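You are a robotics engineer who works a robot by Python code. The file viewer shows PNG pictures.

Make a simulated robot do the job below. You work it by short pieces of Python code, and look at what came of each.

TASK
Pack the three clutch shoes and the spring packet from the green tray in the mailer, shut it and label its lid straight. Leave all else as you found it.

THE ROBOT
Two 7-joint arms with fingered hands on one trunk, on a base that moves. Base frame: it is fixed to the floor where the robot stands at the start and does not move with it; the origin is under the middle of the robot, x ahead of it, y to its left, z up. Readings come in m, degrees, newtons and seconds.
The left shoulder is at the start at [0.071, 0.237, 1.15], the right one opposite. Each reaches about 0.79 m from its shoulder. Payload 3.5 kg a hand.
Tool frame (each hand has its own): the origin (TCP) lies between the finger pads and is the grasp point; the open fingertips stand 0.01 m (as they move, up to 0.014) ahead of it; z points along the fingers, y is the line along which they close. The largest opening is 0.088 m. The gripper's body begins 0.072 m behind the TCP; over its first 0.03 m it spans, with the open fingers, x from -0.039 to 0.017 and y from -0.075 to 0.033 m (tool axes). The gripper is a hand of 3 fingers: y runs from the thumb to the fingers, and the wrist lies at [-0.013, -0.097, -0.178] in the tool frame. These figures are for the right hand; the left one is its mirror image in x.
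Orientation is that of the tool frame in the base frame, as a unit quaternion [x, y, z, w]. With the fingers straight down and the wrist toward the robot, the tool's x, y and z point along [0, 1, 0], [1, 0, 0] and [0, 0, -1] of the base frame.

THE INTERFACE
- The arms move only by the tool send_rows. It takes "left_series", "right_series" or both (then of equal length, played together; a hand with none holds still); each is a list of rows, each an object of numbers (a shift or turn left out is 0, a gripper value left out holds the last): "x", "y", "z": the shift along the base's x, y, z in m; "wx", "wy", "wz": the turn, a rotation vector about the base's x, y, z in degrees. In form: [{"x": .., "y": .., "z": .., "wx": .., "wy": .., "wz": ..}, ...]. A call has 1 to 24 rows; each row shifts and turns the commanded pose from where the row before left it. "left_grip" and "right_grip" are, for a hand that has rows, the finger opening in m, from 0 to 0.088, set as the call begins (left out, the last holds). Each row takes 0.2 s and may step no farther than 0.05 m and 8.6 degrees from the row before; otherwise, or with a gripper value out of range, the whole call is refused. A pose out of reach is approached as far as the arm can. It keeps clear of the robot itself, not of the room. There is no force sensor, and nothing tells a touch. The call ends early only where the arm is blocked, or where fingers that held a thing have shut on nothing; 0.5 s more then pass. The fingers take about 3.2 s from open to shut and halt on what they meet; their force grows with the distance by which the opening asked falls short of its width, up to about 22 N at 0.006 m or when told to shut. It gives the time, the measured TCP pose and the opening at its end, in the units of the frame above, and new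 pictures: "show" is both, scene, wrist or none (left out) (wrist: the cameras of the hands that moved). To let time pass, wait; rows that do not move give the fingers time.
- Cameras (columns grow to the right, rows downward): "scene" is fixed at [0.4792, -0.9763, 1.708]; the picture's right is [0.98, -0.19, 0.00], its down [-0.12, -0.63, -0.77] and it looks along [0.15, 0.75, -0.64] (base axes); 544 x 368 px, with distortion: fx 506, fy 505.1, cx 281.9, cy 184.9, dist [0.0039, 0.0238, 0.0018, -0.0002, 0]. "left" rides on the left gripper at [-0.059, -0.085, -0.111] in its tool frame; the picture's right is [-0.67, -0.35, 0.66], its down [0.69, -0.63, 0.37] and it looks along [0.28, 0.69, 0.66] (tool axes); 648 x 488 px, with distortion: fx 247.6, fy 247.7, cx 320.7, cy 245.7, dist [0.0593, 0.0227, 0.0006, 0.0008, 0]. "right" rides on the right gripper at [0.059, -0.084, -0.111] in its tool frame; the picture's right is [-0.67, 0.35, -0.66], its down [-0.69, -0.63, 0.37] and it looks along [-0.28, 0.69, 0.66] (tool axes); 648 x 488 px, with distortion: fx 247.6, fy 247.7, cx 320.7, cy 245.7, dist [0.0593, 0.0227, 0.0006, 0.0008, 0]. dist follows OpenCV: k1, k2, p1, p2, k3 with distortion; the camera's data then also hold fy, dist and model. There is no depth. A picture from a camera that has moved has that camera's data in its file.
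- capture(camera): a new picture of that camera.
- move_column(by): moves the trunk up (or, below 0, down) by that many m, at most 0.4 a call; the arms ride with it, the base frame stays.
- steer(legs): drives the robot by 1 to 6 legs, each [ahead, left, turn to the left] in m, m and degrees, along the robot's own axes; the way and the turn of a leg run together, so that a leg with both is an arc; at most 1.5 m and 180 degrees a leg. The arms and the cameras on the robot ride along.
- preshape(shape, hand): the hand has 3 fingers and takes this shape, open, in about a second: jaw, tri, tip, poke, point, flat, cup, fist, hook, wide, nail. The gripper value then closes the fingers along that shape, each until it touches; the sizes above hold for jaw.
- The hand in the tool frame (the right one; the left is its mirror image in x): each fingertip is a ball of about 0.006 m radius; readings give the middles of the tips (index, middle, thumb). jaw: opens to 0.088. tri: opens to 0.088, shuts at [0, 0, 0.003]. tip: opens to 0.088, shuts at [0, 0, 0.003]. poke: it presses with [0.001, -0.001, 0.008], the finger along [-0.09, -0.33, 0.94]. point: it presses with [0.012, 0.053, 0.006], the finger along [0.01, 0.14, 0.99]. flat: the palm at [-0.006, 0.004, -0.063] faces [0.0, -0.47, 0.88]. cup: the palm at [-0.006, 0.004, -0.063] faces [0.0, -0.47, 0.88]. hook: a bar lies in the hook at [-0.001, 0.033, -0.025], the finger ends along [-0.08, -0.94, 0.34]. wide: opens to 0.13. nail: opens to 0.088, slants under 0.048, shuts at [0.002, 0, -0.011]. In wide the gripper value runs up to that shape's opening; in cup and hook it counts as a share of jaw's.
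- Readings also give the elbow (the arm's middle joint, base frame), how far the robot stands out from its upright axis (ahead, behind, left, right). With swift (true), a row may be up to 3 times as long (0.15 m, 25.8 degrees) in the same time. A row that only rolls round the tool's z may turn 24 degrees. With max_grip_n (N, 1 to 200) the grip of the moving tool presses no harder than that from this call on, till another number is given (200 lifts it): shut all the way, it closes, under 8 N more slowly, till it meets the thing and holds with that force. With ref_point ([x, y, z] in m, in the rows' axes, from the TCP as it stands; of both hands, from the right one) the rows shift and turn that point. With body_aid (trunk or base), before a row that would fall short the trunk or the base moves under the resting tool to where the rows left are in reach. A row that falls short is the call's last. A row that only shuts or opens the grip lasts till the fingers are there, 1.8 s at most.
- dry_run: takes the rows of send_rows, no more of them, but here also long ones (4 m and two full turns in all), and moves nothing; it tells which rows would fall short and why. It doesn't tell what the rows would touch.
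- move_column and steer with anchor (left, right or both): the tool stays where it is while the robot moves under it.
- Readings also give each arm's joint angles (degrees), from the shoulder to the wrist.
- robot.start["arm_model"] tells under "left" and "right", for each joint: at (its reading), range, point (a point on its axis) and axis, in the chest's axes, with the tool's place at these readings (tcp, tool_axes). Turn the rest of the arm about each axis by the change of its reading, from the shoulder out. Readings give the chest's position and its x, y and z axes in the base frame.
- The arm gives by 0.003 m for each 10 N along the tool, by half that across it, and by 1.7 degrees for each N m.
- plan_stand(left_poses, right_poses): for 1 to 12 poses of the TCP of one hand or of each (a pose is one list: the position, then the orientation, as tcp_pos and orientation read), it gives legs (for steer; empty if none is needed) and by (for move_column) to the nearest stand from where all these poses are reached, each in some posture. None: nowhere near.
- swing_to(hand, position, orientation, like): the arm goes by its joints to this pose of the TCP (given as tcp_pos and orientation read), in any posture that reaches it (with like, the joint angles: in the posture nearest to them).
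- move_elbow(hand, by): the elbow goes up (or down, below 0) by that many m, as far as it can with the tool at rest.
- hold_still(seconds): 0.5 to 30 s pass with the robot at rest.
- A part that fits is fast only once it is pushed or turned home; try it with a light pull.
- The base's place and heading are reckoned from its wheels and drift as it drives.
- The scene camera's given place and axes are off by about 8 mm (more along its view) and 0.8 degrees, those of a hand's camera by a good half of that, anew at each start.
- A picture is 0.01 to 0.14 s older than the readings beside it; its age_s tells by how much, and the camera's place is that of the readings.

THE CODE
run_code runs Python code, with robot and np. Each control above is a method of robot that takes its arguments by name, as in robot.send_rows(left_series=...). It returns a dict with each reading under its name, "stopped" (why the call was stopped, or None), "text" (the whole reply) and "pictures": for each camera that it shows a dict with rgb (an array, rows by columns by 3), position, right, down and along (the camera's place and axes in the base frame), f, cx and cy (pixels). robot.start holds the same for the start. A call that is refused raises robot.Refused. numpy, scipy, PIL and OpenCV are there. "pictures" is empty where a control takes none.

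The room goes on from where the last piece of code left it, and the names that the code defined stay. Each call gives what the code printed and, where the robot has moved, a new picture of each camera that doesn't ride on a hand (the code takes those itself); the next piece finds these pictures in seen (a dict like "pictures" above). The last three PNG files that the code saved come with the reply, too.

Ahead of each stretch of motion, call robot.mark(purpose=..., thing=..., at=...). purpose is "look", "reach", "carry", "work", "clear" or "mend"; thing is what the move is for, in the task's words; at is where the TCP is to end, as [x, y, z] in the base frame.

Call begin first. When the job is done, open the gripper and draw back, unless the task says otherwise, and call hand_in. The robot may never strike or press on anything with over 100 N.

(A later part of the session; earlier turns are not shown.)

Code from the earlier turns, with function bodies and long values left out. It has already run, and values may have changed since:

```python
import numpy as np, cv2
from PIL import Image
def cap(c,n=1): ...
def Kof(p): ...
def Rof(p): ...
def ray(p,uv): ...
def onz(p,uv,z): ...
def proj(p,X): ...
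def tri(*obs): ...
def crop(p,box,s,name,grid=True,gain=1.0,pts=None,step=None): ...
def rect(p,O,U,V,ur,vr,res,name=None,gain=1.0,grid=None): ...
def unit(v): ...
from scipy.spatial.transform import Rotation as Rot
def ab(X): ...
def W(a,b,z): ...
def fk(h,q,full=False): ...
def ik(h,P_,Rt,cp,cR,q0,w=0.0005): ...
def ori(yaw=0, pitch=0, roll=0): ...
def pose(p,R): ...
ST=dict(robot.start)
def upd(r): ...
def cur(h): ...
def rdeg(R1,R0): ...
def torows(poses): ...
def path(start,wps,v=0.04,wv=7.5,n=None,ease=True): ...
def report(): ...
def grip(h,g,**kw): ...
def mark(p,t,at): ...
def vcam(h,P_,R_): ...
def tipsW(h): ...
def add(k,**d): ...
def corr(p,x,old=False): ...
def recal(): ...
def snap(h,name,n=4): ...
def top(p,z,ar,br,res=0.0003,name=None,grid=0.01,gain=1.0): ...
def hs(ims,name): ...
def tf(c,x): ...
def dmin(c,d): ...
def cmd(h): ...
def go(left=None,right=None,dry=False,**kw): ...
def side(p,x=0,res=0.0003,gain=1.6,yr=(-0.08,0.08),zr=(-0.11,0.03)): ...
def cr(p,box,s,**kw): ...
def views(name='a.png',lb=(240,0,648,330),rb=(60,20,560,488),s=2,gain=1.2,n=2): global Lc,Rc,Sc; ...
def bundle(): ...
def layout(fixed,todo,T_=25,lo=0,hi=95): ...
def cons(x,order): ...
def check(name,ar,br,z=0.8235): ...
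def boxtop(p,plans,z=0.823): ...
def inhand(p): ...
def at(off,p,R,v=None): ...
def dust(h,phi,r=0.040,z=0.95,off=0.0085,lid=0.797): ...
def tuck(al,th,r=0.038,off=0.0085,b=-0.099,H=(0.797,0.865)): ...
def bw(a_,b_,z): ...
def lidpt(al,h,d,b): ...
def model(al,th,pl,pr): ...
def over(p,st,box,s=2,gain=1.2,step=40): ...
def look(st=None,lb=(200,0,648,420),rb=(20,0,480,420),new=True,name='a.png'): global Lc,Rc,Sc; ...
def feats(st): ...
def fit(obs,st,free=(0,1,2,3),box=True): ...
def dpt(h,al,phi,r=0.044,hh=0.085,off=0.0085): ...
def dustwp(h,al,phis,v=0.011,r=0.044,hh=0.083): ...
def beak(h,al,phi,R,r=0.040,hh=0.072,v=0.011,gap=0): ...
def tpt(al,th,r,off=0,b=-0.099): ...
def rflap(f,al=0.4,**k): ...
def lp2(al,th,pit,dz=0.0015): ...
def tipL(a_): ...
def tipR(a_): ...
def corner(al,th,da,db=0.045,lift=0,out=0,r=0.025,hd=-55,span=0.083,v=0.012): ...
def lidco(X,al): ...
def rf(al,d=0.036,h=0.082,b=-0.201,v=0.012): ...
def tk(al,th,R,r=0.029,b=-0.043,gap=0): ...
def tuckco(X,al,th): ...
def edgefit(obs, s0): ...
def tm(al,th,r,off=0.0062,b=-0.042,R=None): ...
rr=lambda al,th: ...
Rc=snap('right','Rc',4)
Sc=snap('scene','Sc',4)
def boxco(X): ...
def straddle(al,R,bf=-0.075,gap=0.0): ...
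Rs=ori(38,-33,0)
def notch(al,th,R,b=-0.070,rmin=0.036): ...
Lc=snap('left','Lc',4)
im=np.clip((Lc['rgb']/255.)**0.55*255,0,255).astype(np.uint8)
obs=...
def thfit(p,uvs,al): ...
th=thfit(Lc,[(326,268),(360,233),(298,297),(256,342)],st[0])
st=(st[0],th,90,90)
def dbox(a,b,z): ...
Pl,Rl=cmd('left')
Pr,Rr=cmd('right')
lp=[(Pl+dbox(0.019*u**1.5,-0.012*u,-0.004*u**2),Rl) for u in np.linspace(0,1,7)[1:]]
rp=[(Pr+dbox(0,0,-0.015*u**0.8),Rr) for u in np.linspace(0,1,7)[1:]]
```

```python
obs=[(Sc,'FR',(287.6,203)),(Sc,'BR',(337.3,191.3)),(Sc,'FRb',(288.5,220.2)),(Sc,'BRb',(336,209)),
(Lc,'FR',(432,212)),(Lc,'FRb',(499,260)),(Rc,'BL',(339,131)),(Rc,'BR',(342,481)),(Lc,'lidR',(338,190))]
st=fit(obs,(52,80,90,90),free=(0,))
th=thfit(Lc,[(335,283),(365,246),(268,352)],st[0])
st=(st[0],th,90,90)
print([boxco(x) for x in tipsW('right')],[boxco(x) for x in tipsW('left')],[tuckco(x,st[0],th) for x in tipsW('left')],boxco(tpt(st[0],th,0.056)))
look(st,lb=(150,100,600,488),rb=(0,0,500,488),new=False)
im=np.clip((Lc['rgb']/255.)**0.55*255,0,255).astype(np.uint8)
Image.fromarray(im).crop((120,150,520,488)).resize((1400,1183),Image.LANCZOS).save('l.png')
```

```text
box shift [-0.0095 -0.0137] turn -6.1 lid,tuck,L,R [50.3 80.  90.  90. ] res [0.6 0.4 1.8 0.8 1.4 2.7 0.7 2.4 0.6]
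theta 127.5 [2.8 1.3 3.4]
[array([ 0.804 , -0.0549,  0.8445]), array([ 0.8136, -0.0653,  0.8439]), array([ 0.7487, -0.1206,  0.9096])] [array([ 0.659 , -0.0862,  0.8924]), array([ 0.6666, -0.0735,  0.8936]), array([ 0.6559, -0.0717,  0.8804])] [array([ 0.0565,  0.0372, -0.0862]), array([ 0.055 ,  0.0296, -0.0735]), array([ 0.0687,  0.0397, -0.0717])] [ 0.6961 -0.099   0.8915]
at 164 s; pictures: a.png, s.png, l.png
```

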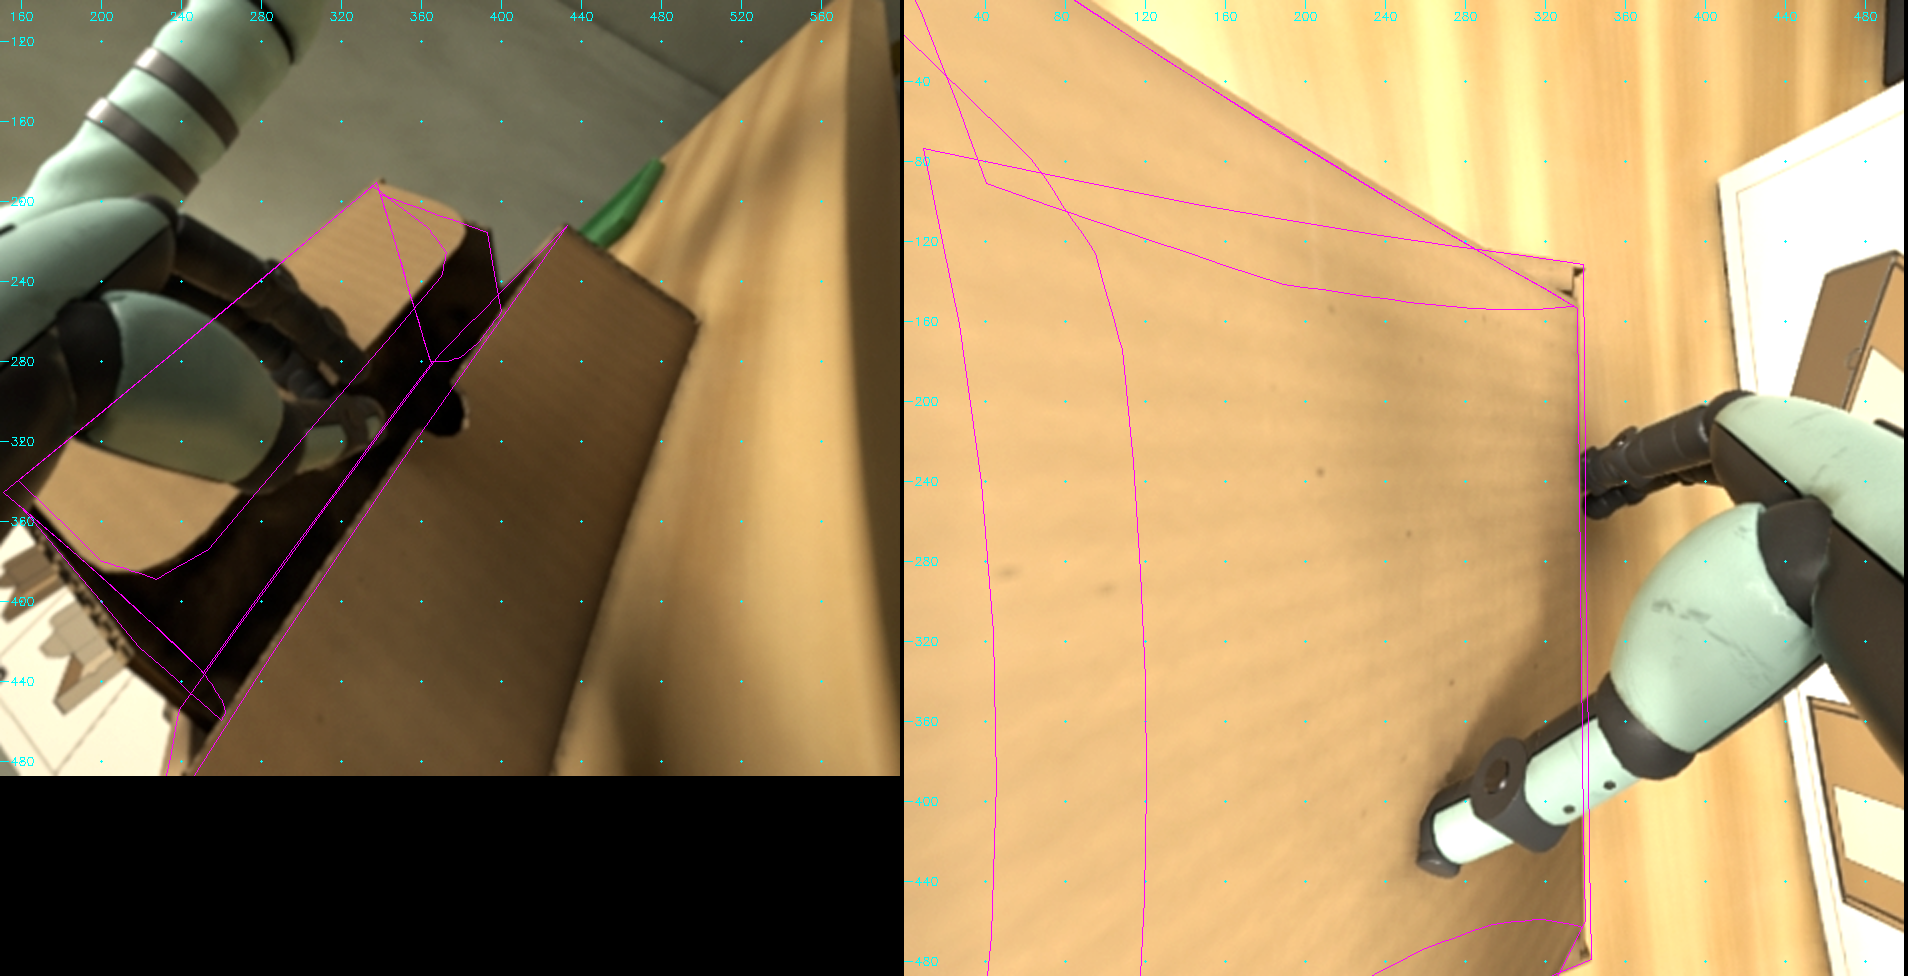

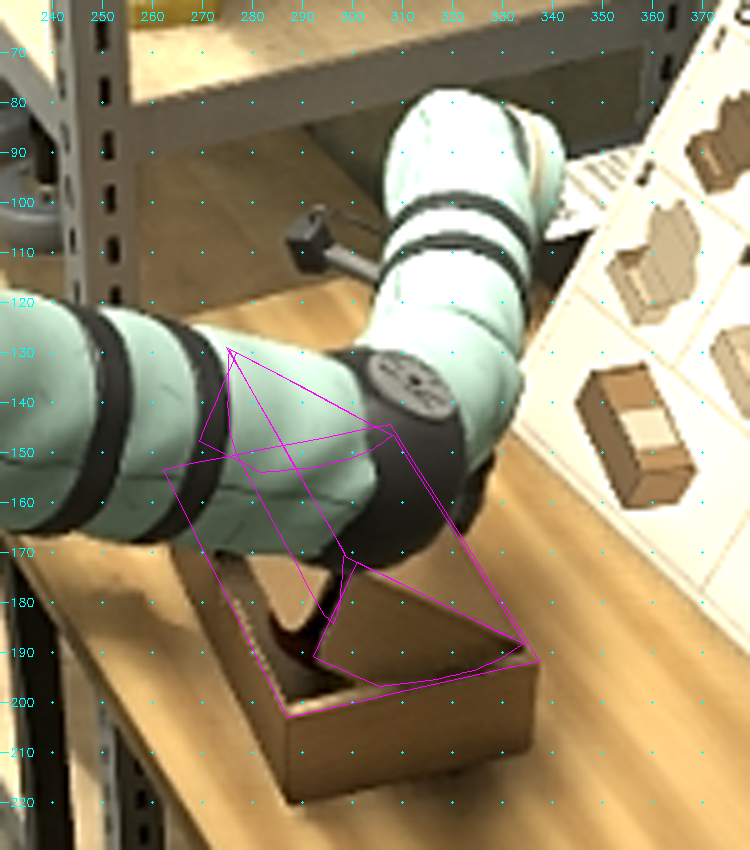

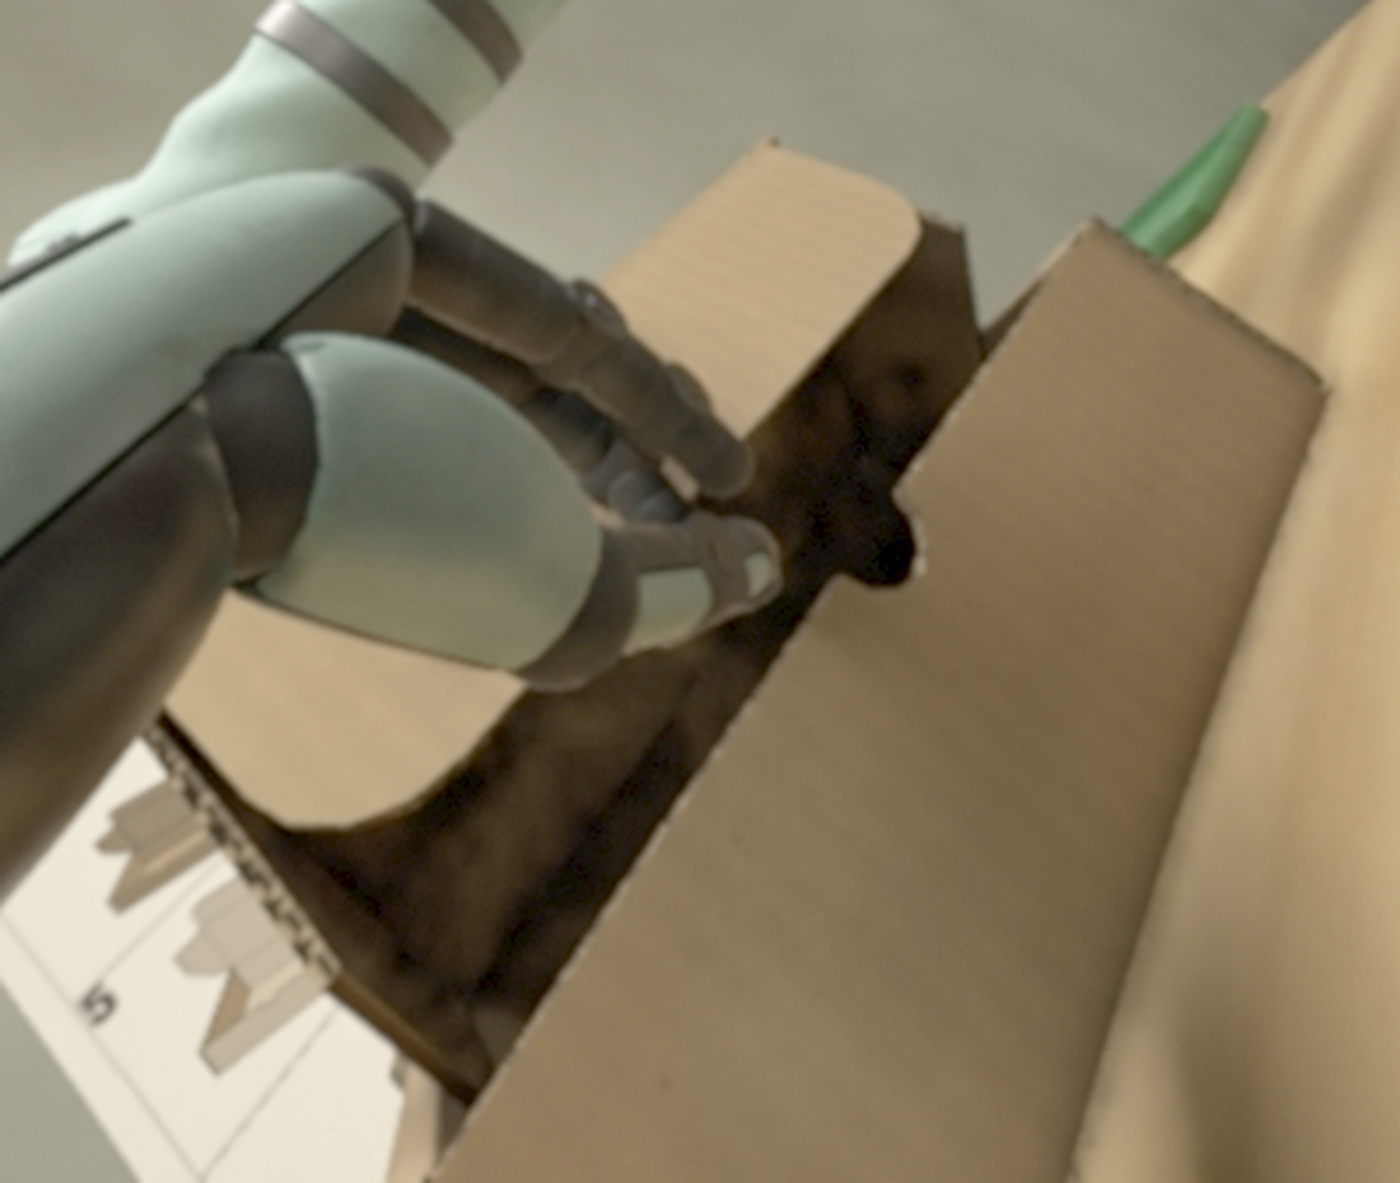

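```python
lp=[(Pl+dbox(0.019-0.0015*u,-0.012,-0.004-0.019*u),Rl) for u in np.linspace(0,1,7)[1:]]
rp=[(Pr+dbox(0,0,-0.015-0.011*u),Rr) for u in np.linspace(0,1,7)[1:]]
mark('work','tuck flap of the mailer lid',lp[-1][0])
go(left=lp,right=rp,raw=True)
def stat():
    print([boxco(x) for x in tipsW('right')],[boxco(x) for x in tipsW('left')],ST['left_fingertips'],ST['right_fingertips'])
    print('give R',cur('right')[0]-cmd('right')[0],'L',cur('left')[0]-cmd('left')[0])
stat()
look((61,104,90,90),lb=(150,100,600,488),rb=(0,0,500,488))
```

```text
left [ 0.6498 -0.0813  0.8703] yaw,pitch,roll [-54.6  51.7   7.8] open 0.0067 [-5.4, 22.3, -34.5, 106.4, -76.4, 21.7, 70.3] elbow [0.307 0.246 0.953]
right [ 0.7675 -0.1046  0.8659] yaw,pitch,roll [ 38.4 -35.   -0.3] open 0.0876 [64.0, 13.9, -61.8, 62.5, 89.9, -100.3, 49.1] elbow [ 0.617 -0.326  1.108]
stopped None t 166.1
[array([ 0.8007, -0.0548,  0.8352]), array([ 0.8103, -0.0651,  0.8347]), array([ 0.7437, -0.1206,  0.9029])] [array([ 0.6573, -0.0851,  0.8736]), array([ 0.6692, -0.0776,  0.8765]), array([ 0.6571, -0.073 ,  0.8679])] [[-0.0051, 0.008, 0.0036], [0.009, 0.0102, 0.0048], [0.0019, -0.003, 0.0005]] [[0.0052, 0.0501, 0.0023], [-0.0089, 0.0501, 0.0031], [-0.0021, -0.0598, -0.0032]]
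give R [-0.0006  0.0022  0.0096] L [-0.0025  0.0026 -0.0022]
at 166 s; pictures: scene, a.png, s.png
```

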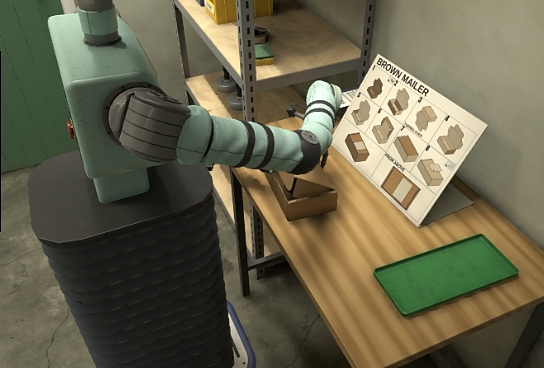

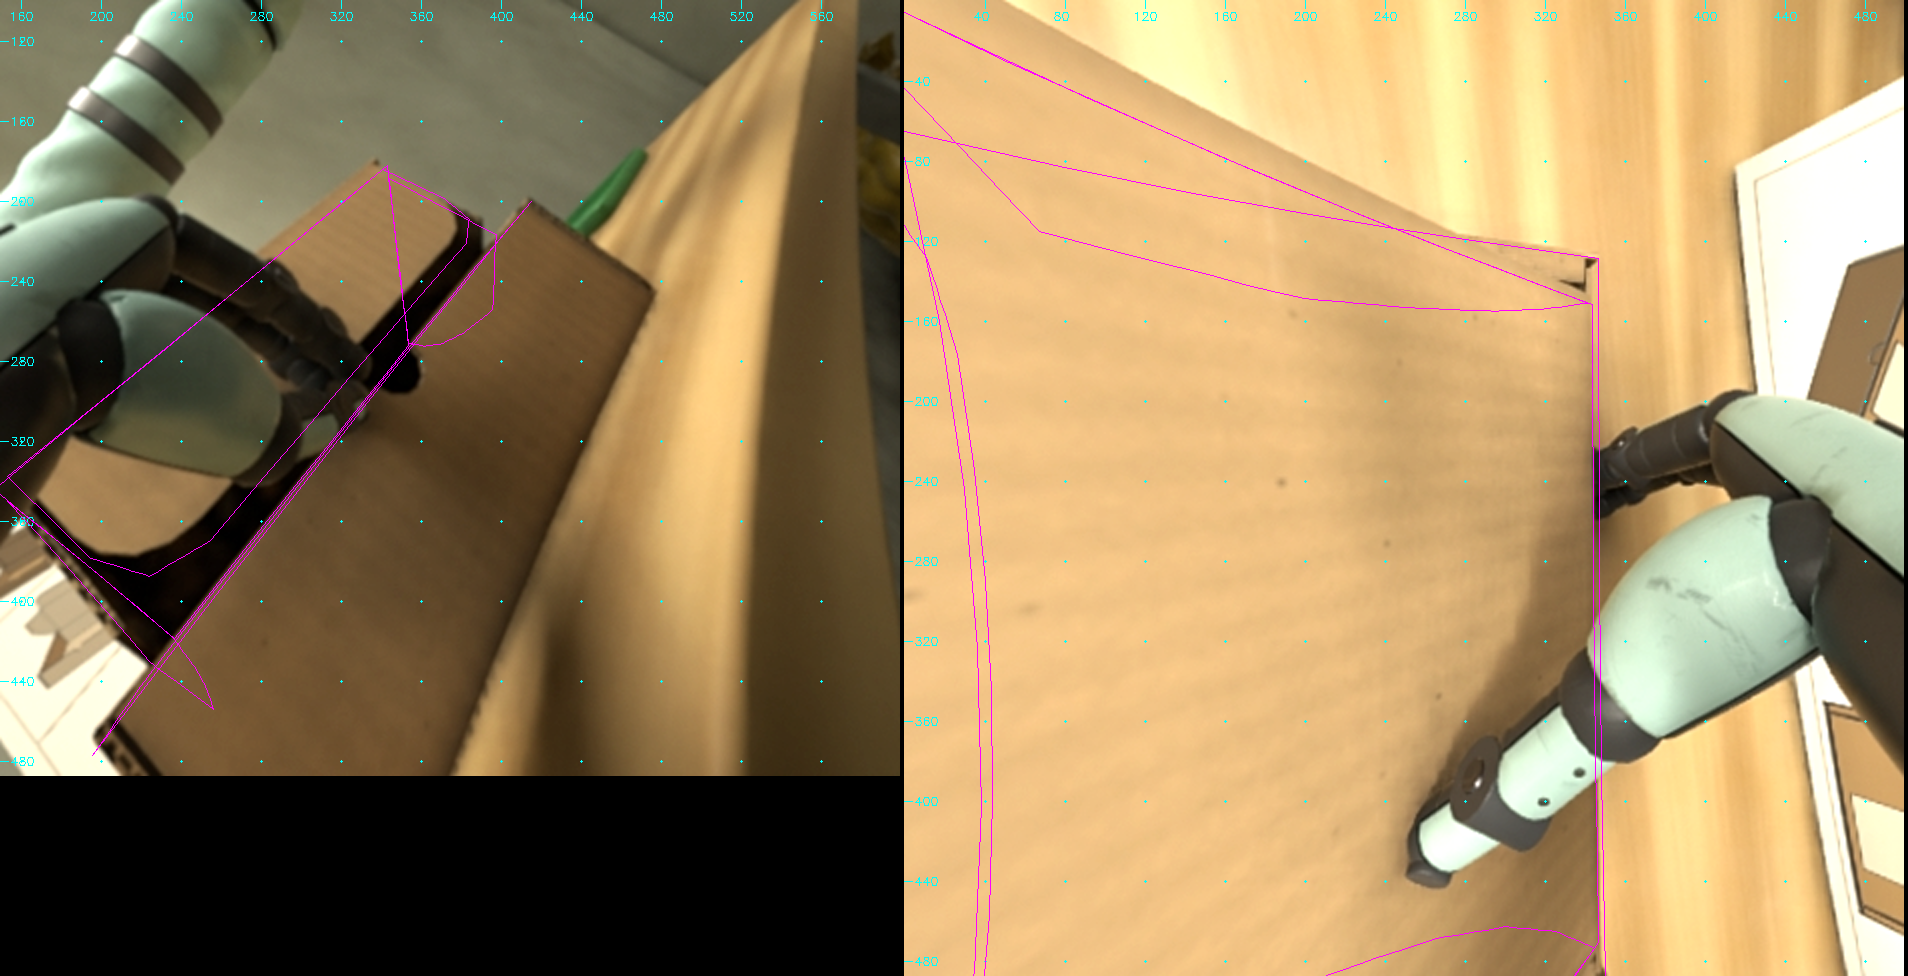

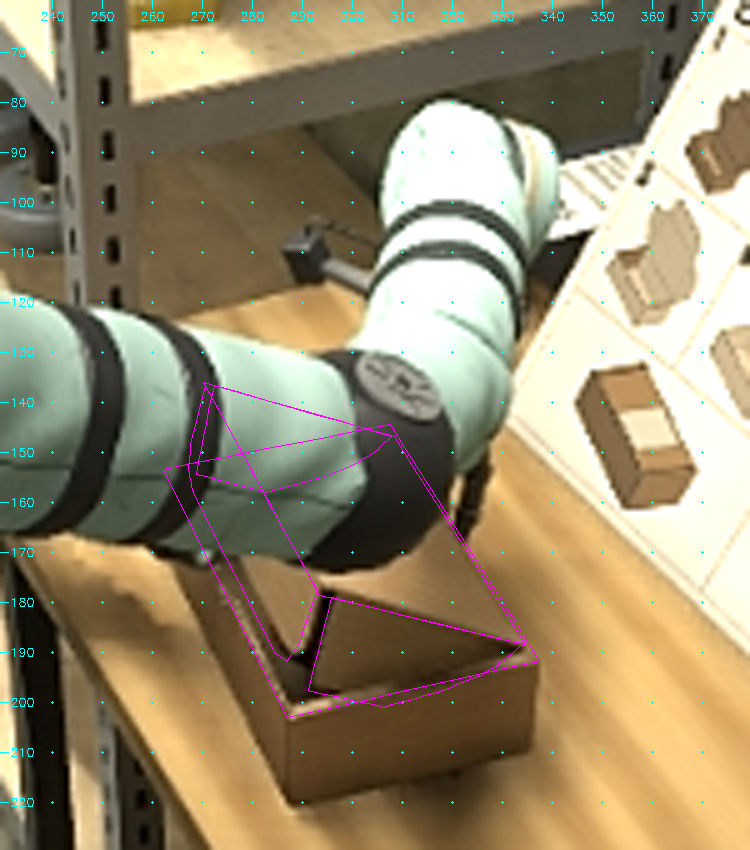

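```python
Pl2,Rl2=cmd('left');Pc_,Rc_=cur('left')
eb=unit(dbox(0,1,0))
piv=Pc_+Rc_@np.array([0.010,0.021,-0.002])+dbox(0.007,0,-0.001)
piv=piv+(Pl2-Pc_)
print(boxco(piv))
def rollb(P,R,piv,deg,d=np.zeros(3)):
    Q=Rot.from_rotvec(eb*np.radians(deg)).as_matrix();return (piv+Q@(P-piv)+d,Q@R)
lp=[rollb(Pl2,Rl2,piv,x) for x in (3,7,11,15,18)]
go(left=lp,raw=True,dry=True)
mark('work','tuck flap of the mailer lid',lp[-1][0])
go(left=lp,raw=True);stat()
look((59,106,90,90),lb=(150,100,600,488),rb=(0,0,500,488))
```

```text
[ 0.6788 -0.082   0.8904]
5 rows; every row is in reach
left fingertips at the last pose, as now bent (base frame): [[0.653, 0.055, 0.883], [0.664, 0.064, 0.882], [0.649, 0.066, 0.877]]
left [ 0.6437 -0.0855  0.8784] yaw,pitch,roll [-55.2  40.1  -5.5] open 0.0069 [26.5, 47.0, -71.1, 114.8, -47.1, -18.8, 102.6] elbow [0.456 0.334 1.035]
right [ 0.7687 -0.1073  0.8632] yaw,pitch,roll [ 38.3 -34.4  -0.3] open 0.0795 [63.5, 14.2, -61.9, 63.2, 89.2, -99.6, 49.3] elbow [ 0.615 -0.327  1.102]
stopped None t 167.6
[array([ 0.804 , -0.0566,  0.835 ]), array([ 0.8119, -0.0674,  0.8324]), array([ 0.7472, -0.1182,  0.8907])] [array([ 0.6526, -0.0899,  0.8813]), array([ 0.6691, -0.0866,  0.8835]), array([ 0.6462, -0.0766,  0.8716])] [[-0.0051, 0.008, 0.0036], [0.0092, 0.0167, 0.0062], [-0.0003, -0.0088, 0.0015]] [[0.0044, 0.0502, -0.0002], [-0.0089, 0.0501, 0.0031], [-0.0001, -0.0503, 0.0012]]
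give R [0.0017 0.0001 0.0074] L [-0.0031 -0.0022 -0.0008]
at 168 s; pictures: scene, a.png, s.png
```

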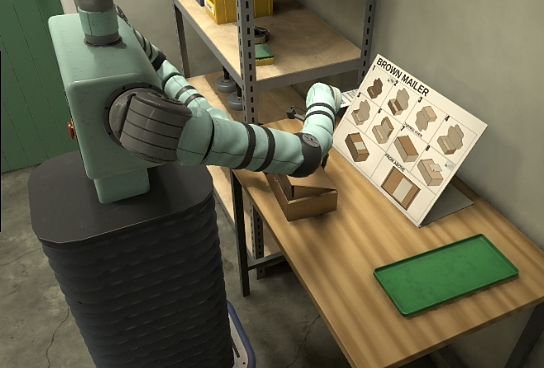

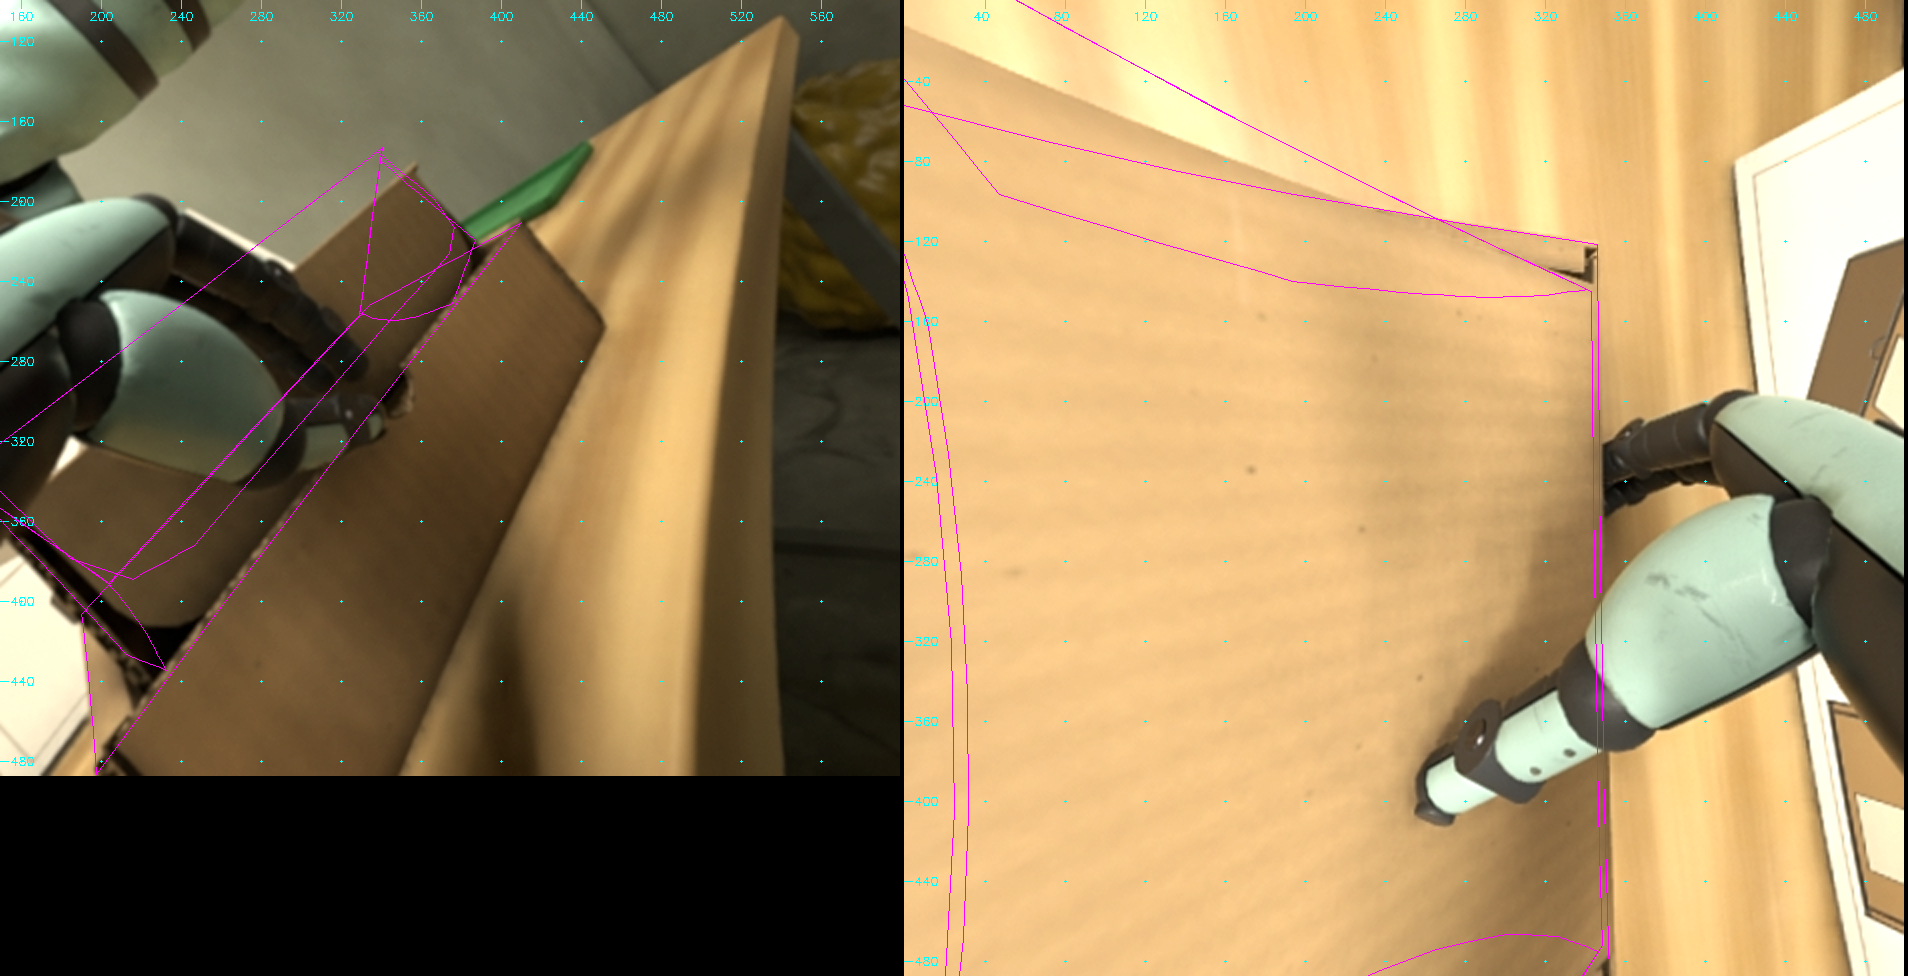

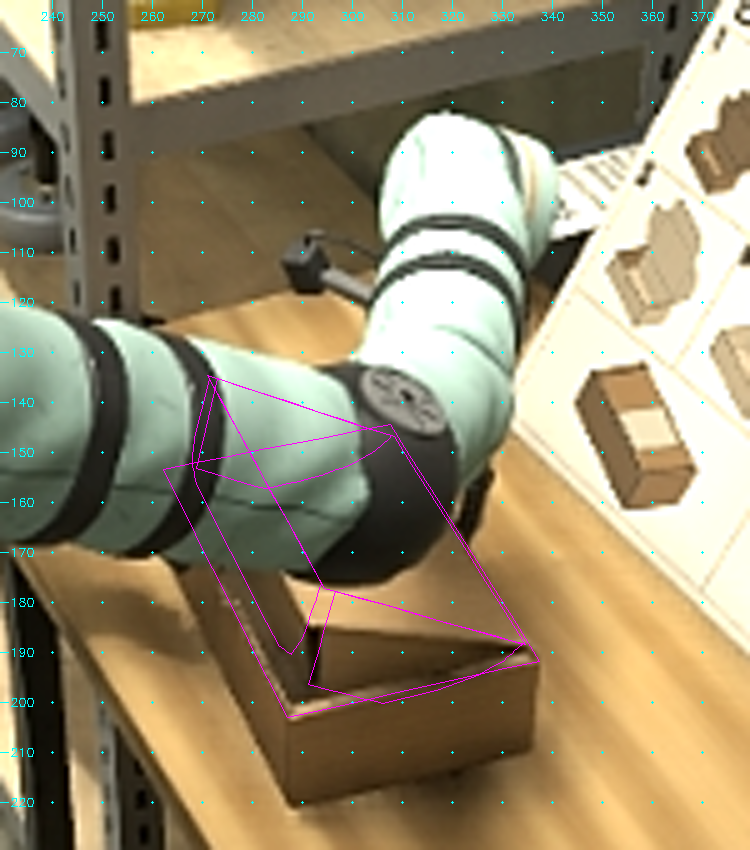

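```python
obs=[(Sc,'FR',(287.6,203)),(Sc,'BR',(337.3,191.3)),(Sc,'FRb',(288.5,220.2)),(Sc,'BRb',(336,209)),
(Lc,'FR',(409,208)),(Lc,'FRb',(452,263)),(Rc,'BL',(347,121)),(Rc,'BR',(353,485)),(Lc,'lidR',(356,183)),(Sc,'lidR',(291,184.5))]
st=fit(obs,(68,104,90,90),free=(0,))
print(boxco(tpt(st[0],102,0.056)),boxco(lidpt(st[0],0.129,0,-0.099)))
Rp=cmd('left')[1]
wp=[(bw(0.642,-0.082,0.886),Rp),(bw(0.645,-0.086,0.915),Rp),(bw(0.668,-0.094,0.932),Rp),(bw(0.694,-0.099,0.922),Rp)]
if st[0]>66.5:
    mark('reach','mailer lid',wp[-1][0])
    go(left=wp,v=0.014,left_grip=0);stat()
    look((70,102,90,90),lb=(150,100,600,488),rb=(0,0,500,488))
```

```text
box shift [-0.0087 -0.0131] turn -5.8 lid,tuck,L,R [ 67.3 104.   90.   90. ] res [0.2 0.5 1.3 0.4 3.7 0.5 1.4 4.8 0.5 1.7]
[ 0.6681 -0.099   0.8597] [ 0.6785 -0.099   0.9147]
left [ 0.6873 -0.1109  0.9227] yaw,pitch,roll [-55.1  40.3  -5.7] open 0.0001 [40.3, 46.1, -75.4, 115.5, -30.0, -25.0, 99.7] elbow [0.517 0.322 1.07 ]
right [ 0.7682 -0.1049  0.8596] yaw,pitch,roll [ 38.  -33.3  -0.3] open 0.0765 [62.6, 14.8, -62.1, 65.0, 87.5, -98.2, 49.8] elbow [ 0.615 -0.332  1.103]
stopped None t 172.5
[array([ 0.7963, -0.0619,  0.8338]), array([ 0.8112, -0.0661,  0.8296]), array([ 0.7442, -0.1152,  0.8858])] [array([ 0.6945, -0.1085,  0.9226]), array([ 0.705 , -0.0978,  0.921 ]), array([ 0.6952, -0.0997,  0.9187])] [[-0.0057, 0.0029, 0.0033], [0.0093, 0.0019, 0.0026], [0.0009, -0.0039, 0.0018]] [[0.0044, 0.0411, 0.0038], [-0.0089, 0.0501, 0.0031], [0.0016, -0.0497, 0.0013]]
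give R [-0.0001  0.0017  0.0035] L [-0.     -0.0003 -0.0002]
at 173 s; pictures: scene, a.png, s.png
```

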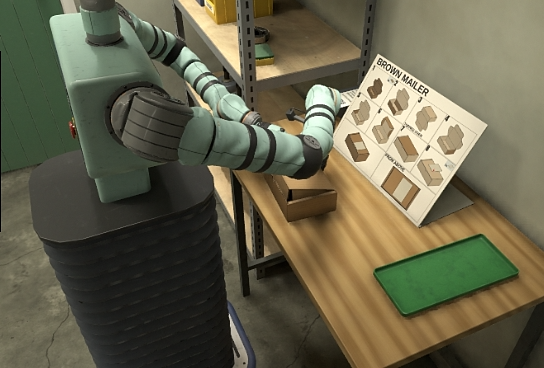

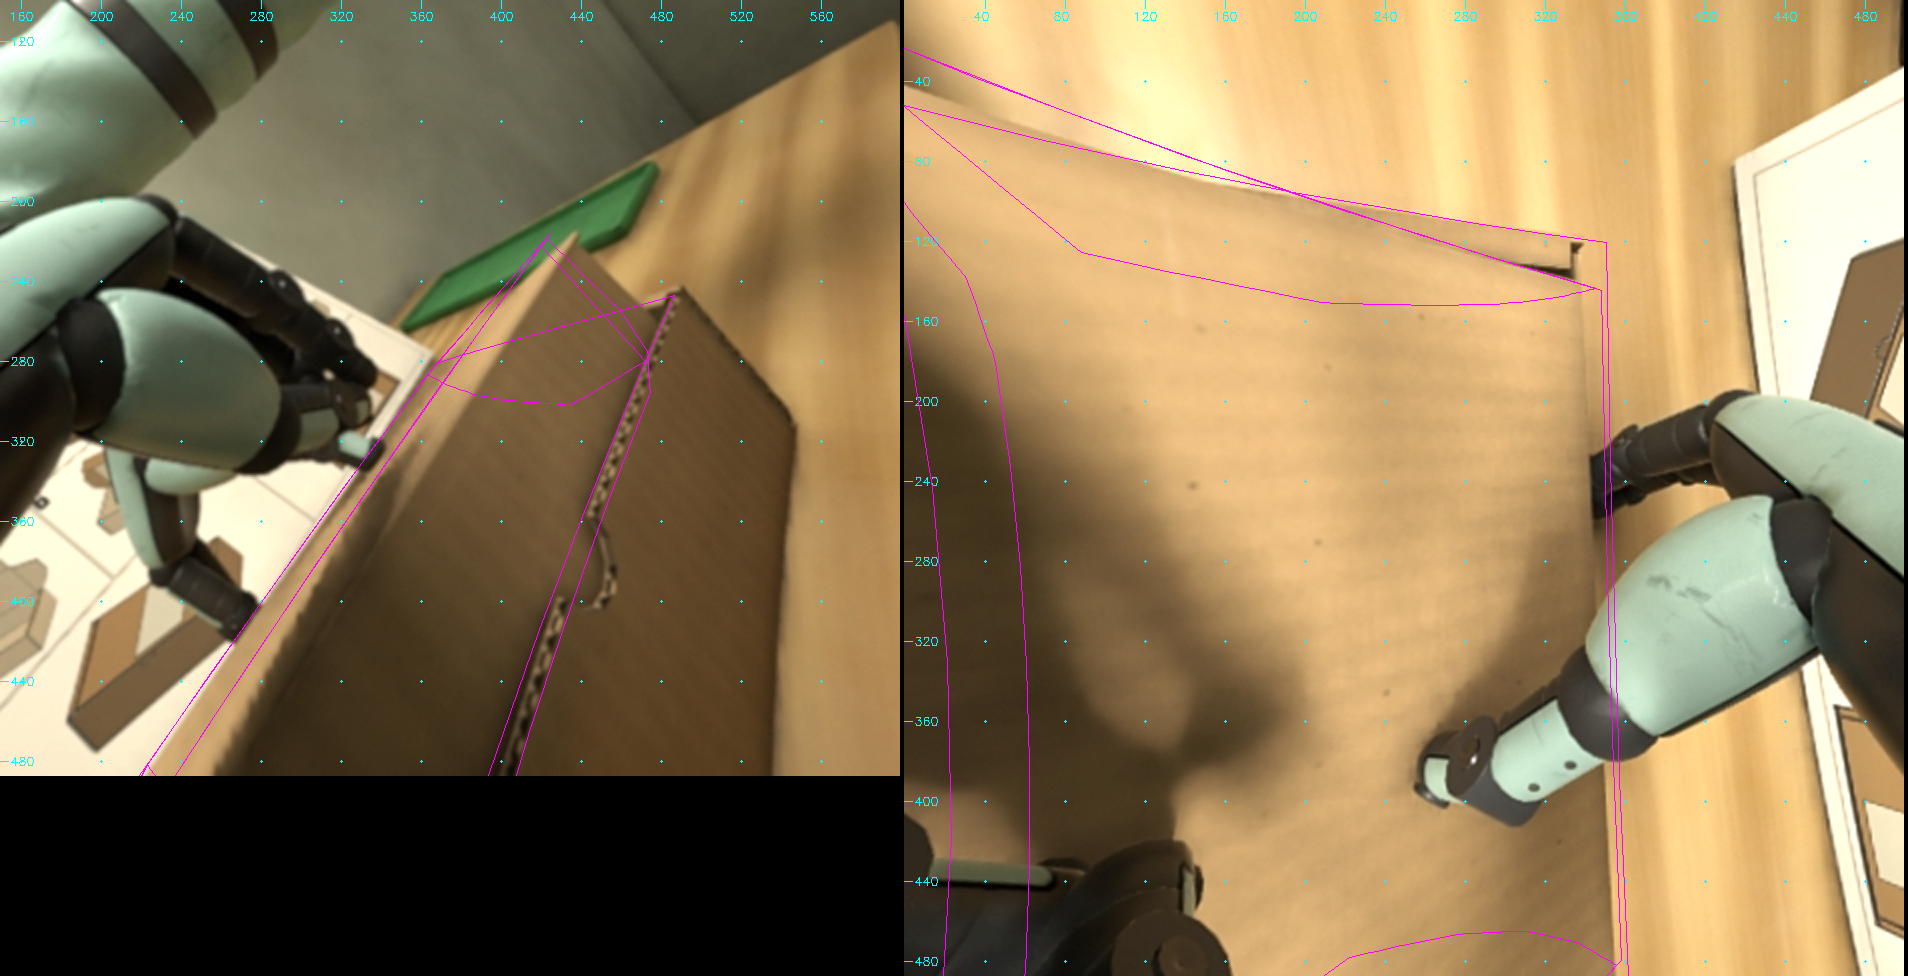

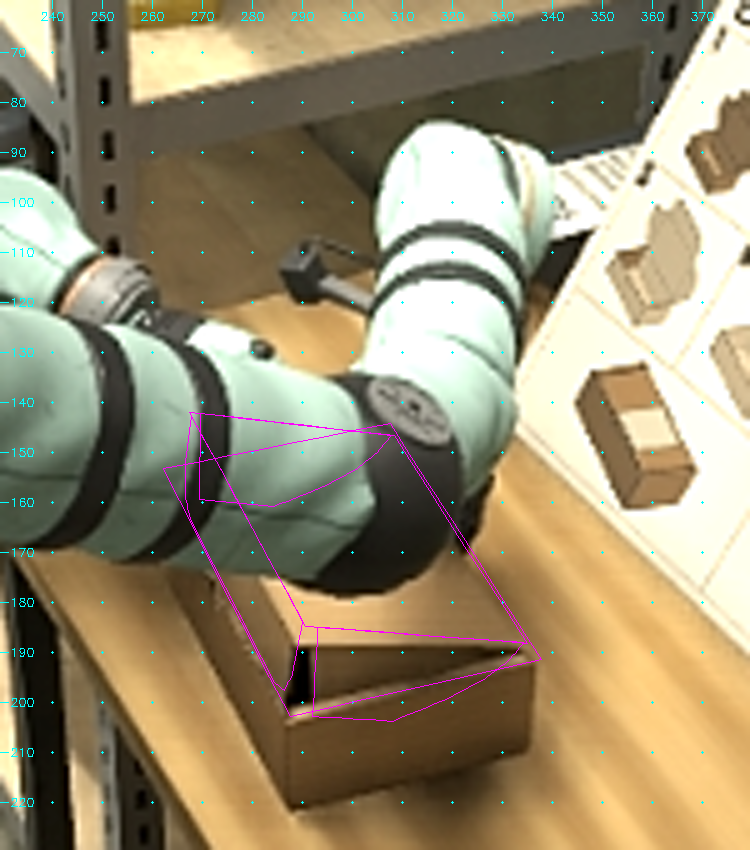

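```python
wp=[(bw(0.688,-0.099,0.904),Rp),(bw(0.684,-0.099,0.886),Rp),(bw(0.683,-0.099,0.8735),Rp)]
mark('work','mailer lid',wp[-1][0])
go(left=wp,v=0.007);stat()
look((90,90,90,90),lb=(150,100,600,488),rb=(0,0,500,488))
```

```text
left [ 0.6744 -0.1062  0.874 ] yaw,pitch,roll [-55.1  40.3  -5.6] open 0.0001 [29.2, 41.7, -69.8, 108.5, -43.3, -16.5, 98.9] elbow [0.475 0.311 1.029]
right [ 0.7679 -0.1069  0.8563] yaw,pitch,roll [ 38.1 -33.   -0.2] open 0.0845 [62.2, 15.0, -62.2, 65.4, 87.0, -97.7, 49.7] elbow [ 0.613 -0.334  1.102]
stopped None t 175.4
[array([ 0.7957, -0.064 ,  0.83  ]), array([ 0.8112, -0.0678,  0.8265]), array([ 0.7444, -0.1191,  0.882 ])] [array([ 0.683 , -0.1067,  0.8735]), array([ 0.6918, -0.0952,  0.8731]), array([ 0.6819, -0.0958,  0.873 ])] [[-0.0053, 0.0045, 0.0051], [0.0088, 0.0028, 0.0025], [0.0009, -0.0023, -0.0008]] [[0.0046, 0.041, 0.0048], [-0.0089, 0.0501, 0.0031], [0.0002, -0.0504, 0.002]]
give R [ 0.0001 -0.0004 -0.0003] L [-0.0008  0.0011  0.0004]
at 175 s; pictures: scene, a.png, s.png
```

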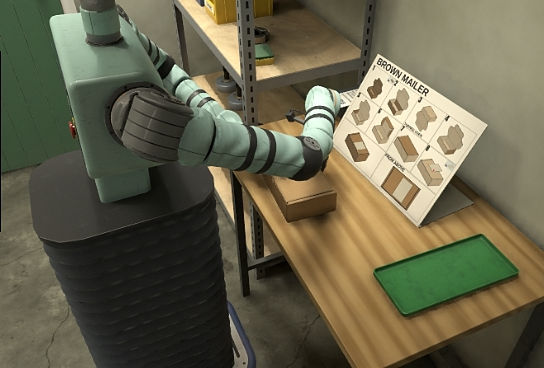

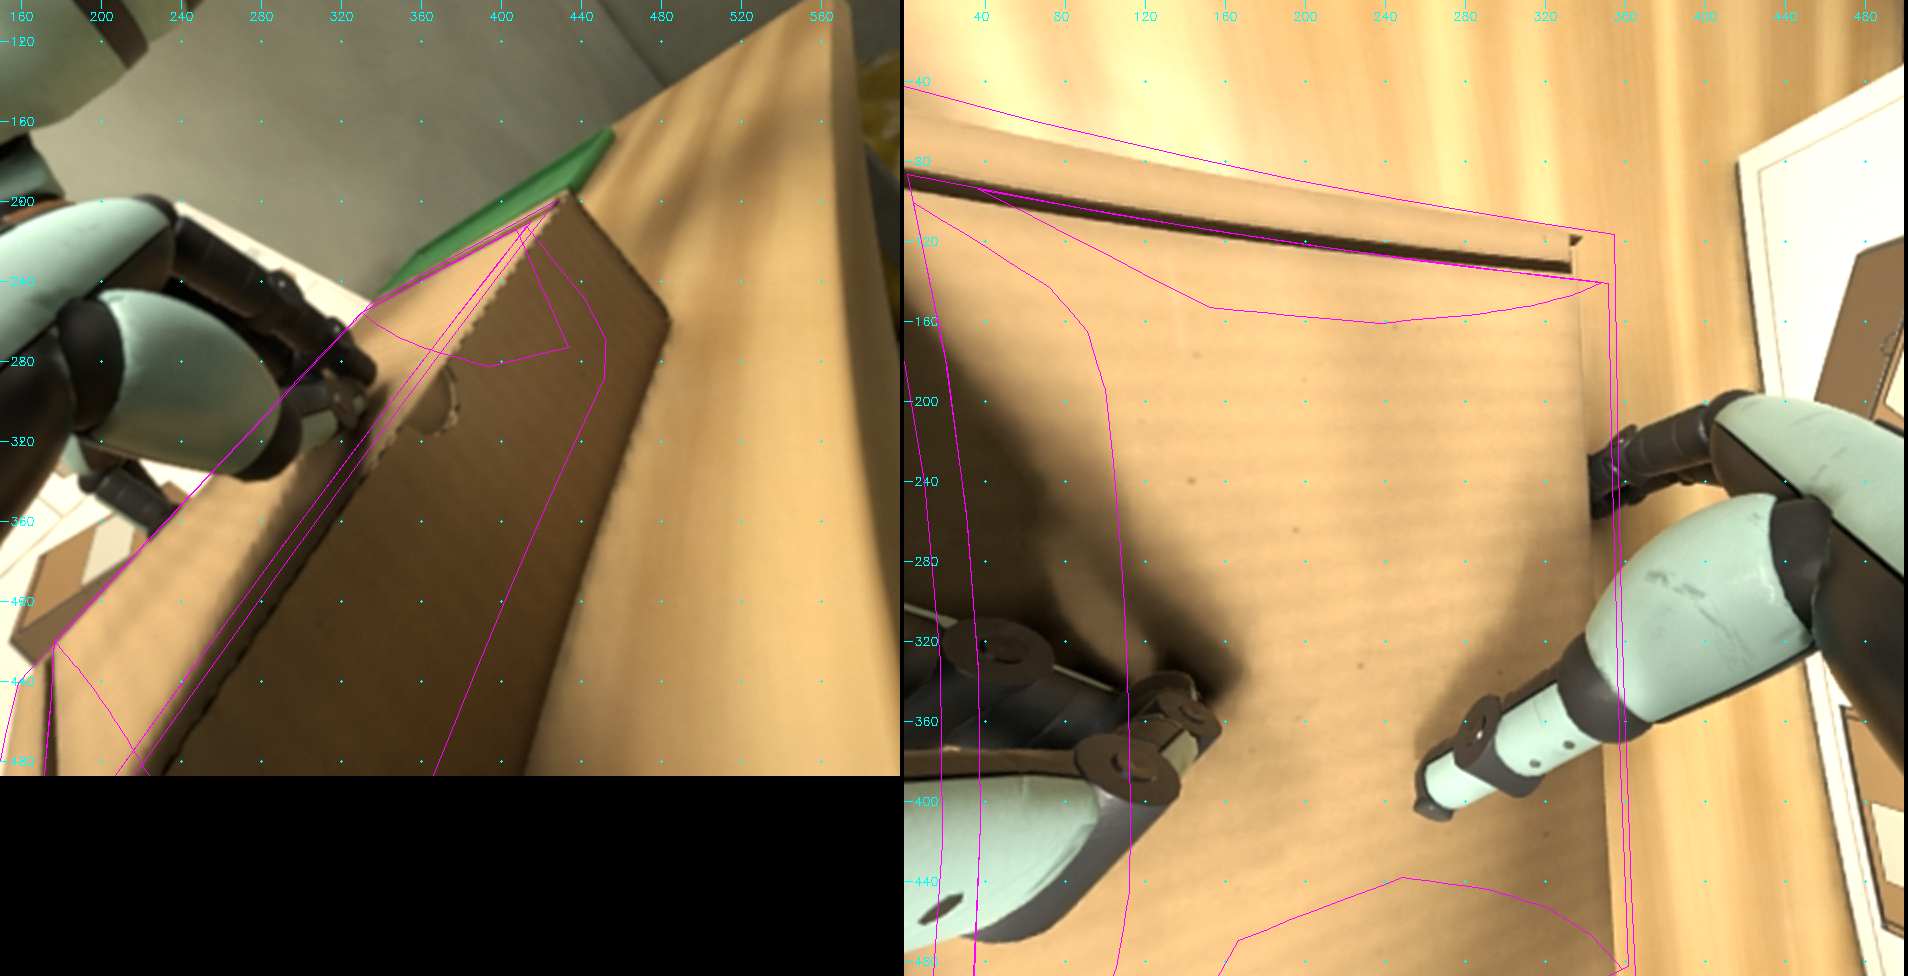

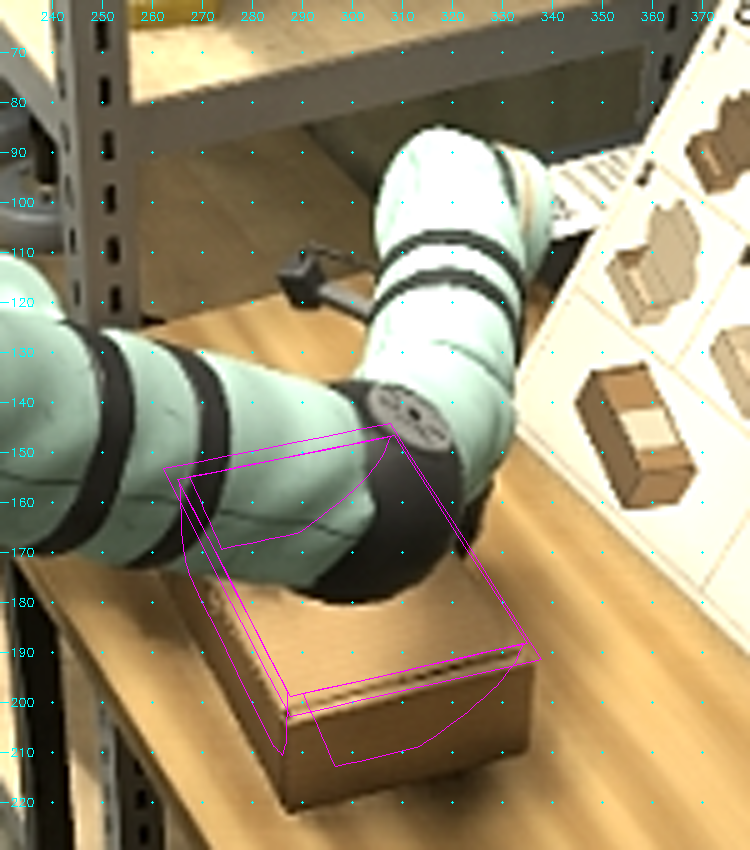

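```python
mark('work','mailer lid',bw(0.683,-0.099,0.8705))
go(left=[(bw(0.683,-0.099,0.8705),Rp)],raw=True,quiet=True);stat()
Rw=ori(75,0,5);Pw=W(0.775,-0.215,0.945)
Pr2=cmd('right')[0]
wp=[(Pr2+dbox(0.012,0,0.012),Rs,0.012),(Pr2+dbox(0.014,-0.01,0.06),ori(45,-25,0)),(Pw,Rw)]
go(right=wp,dry=True)
print(ik('right',Pw,Rw,np.array(ST['chest position']),np.array(ST['chest axes']).T,np.array(ST['right_joint angles'])))
```

```text
[array([ 0.7955, -0.0629,  0.8305]), array([ 0.8108, -0.0678,  0.8267]), array([ 0.744 , -0.1191,  0.8822])] [array([ 0.6774, -0.1023,  0.8686]), array([ 0.6913, -0.0956,  0.8697]), array([ 0.6846, -0.0987,  0.8714])] [[-0.0053, -0.001, 0.0021], [0.0094, 0.0037, 0.0027], [0.0022, 0.0028, 0.0006]] [[0.0052, 0.0415, 0.004], [-0.0089, 0.0501, 0.0031], [0.0002, -0.0504, 0.002]]
give R [-0.0005 -0.0003  0.0001] L [-0.0015  0.0002 -0.0001]
9 rows; every row is in reach
right fingertips at the last pose, as now bent (base frame): [[0.799, 0.007, 0.941], [0.814, 0.014, 0.941], [0.801, -0.085, 0.944]]
(array([ 41.0907,  36.8098, -30.5043,  91.8781, 103.7267, -91.7089,
        -6.788 ]), np.float64(2.528736384597494e-06), array([ 0.6371, -0.3402,  1.0656]))
at 176 s; pictures: scene
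```

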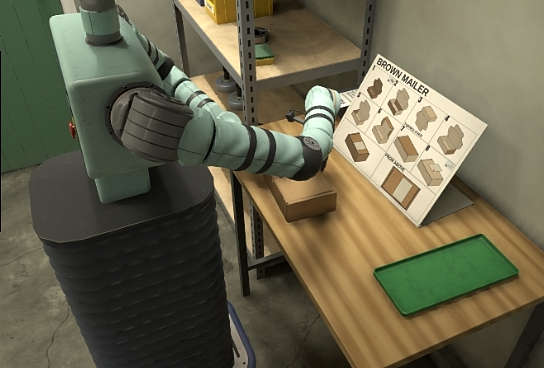

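```python
wp=[(Pr2+dbox(0.016,0,0.016),Rs,0.02),(Pr2+dbox(0.022,-0.01,0.06),ori(45,-25,0)),(Pw,Rw)]
mark('clear','mailer lid',Pw)
go(right=wp,right_grip=0,v=0.03)
look((90,90,90,90),lb=(150,100,600,488),rb=(0,0,648,488))
```

```text
left [ 0.6732 -0.1063  0.8704] yaw,pitch,roll [-55.1  40.3  -5.6] open 0.0001 [28.4, 41.3, -69.3, 108.0, -44.3, -15.9, 98.8] elbow [0.472 0.31  1.028]
right [ 0.7758 -0.2154  0.9461] yaw,pitch,roll [74.6  0.2  4.7] open 0.026 [44.3, 42.1, -38.0, 93.2, 105.3, -83.2, -7.9] elbow [ 0.548 -0.491  1.088]
stopped None t 178.4
at 179 s; pictures: scene, s.png
```

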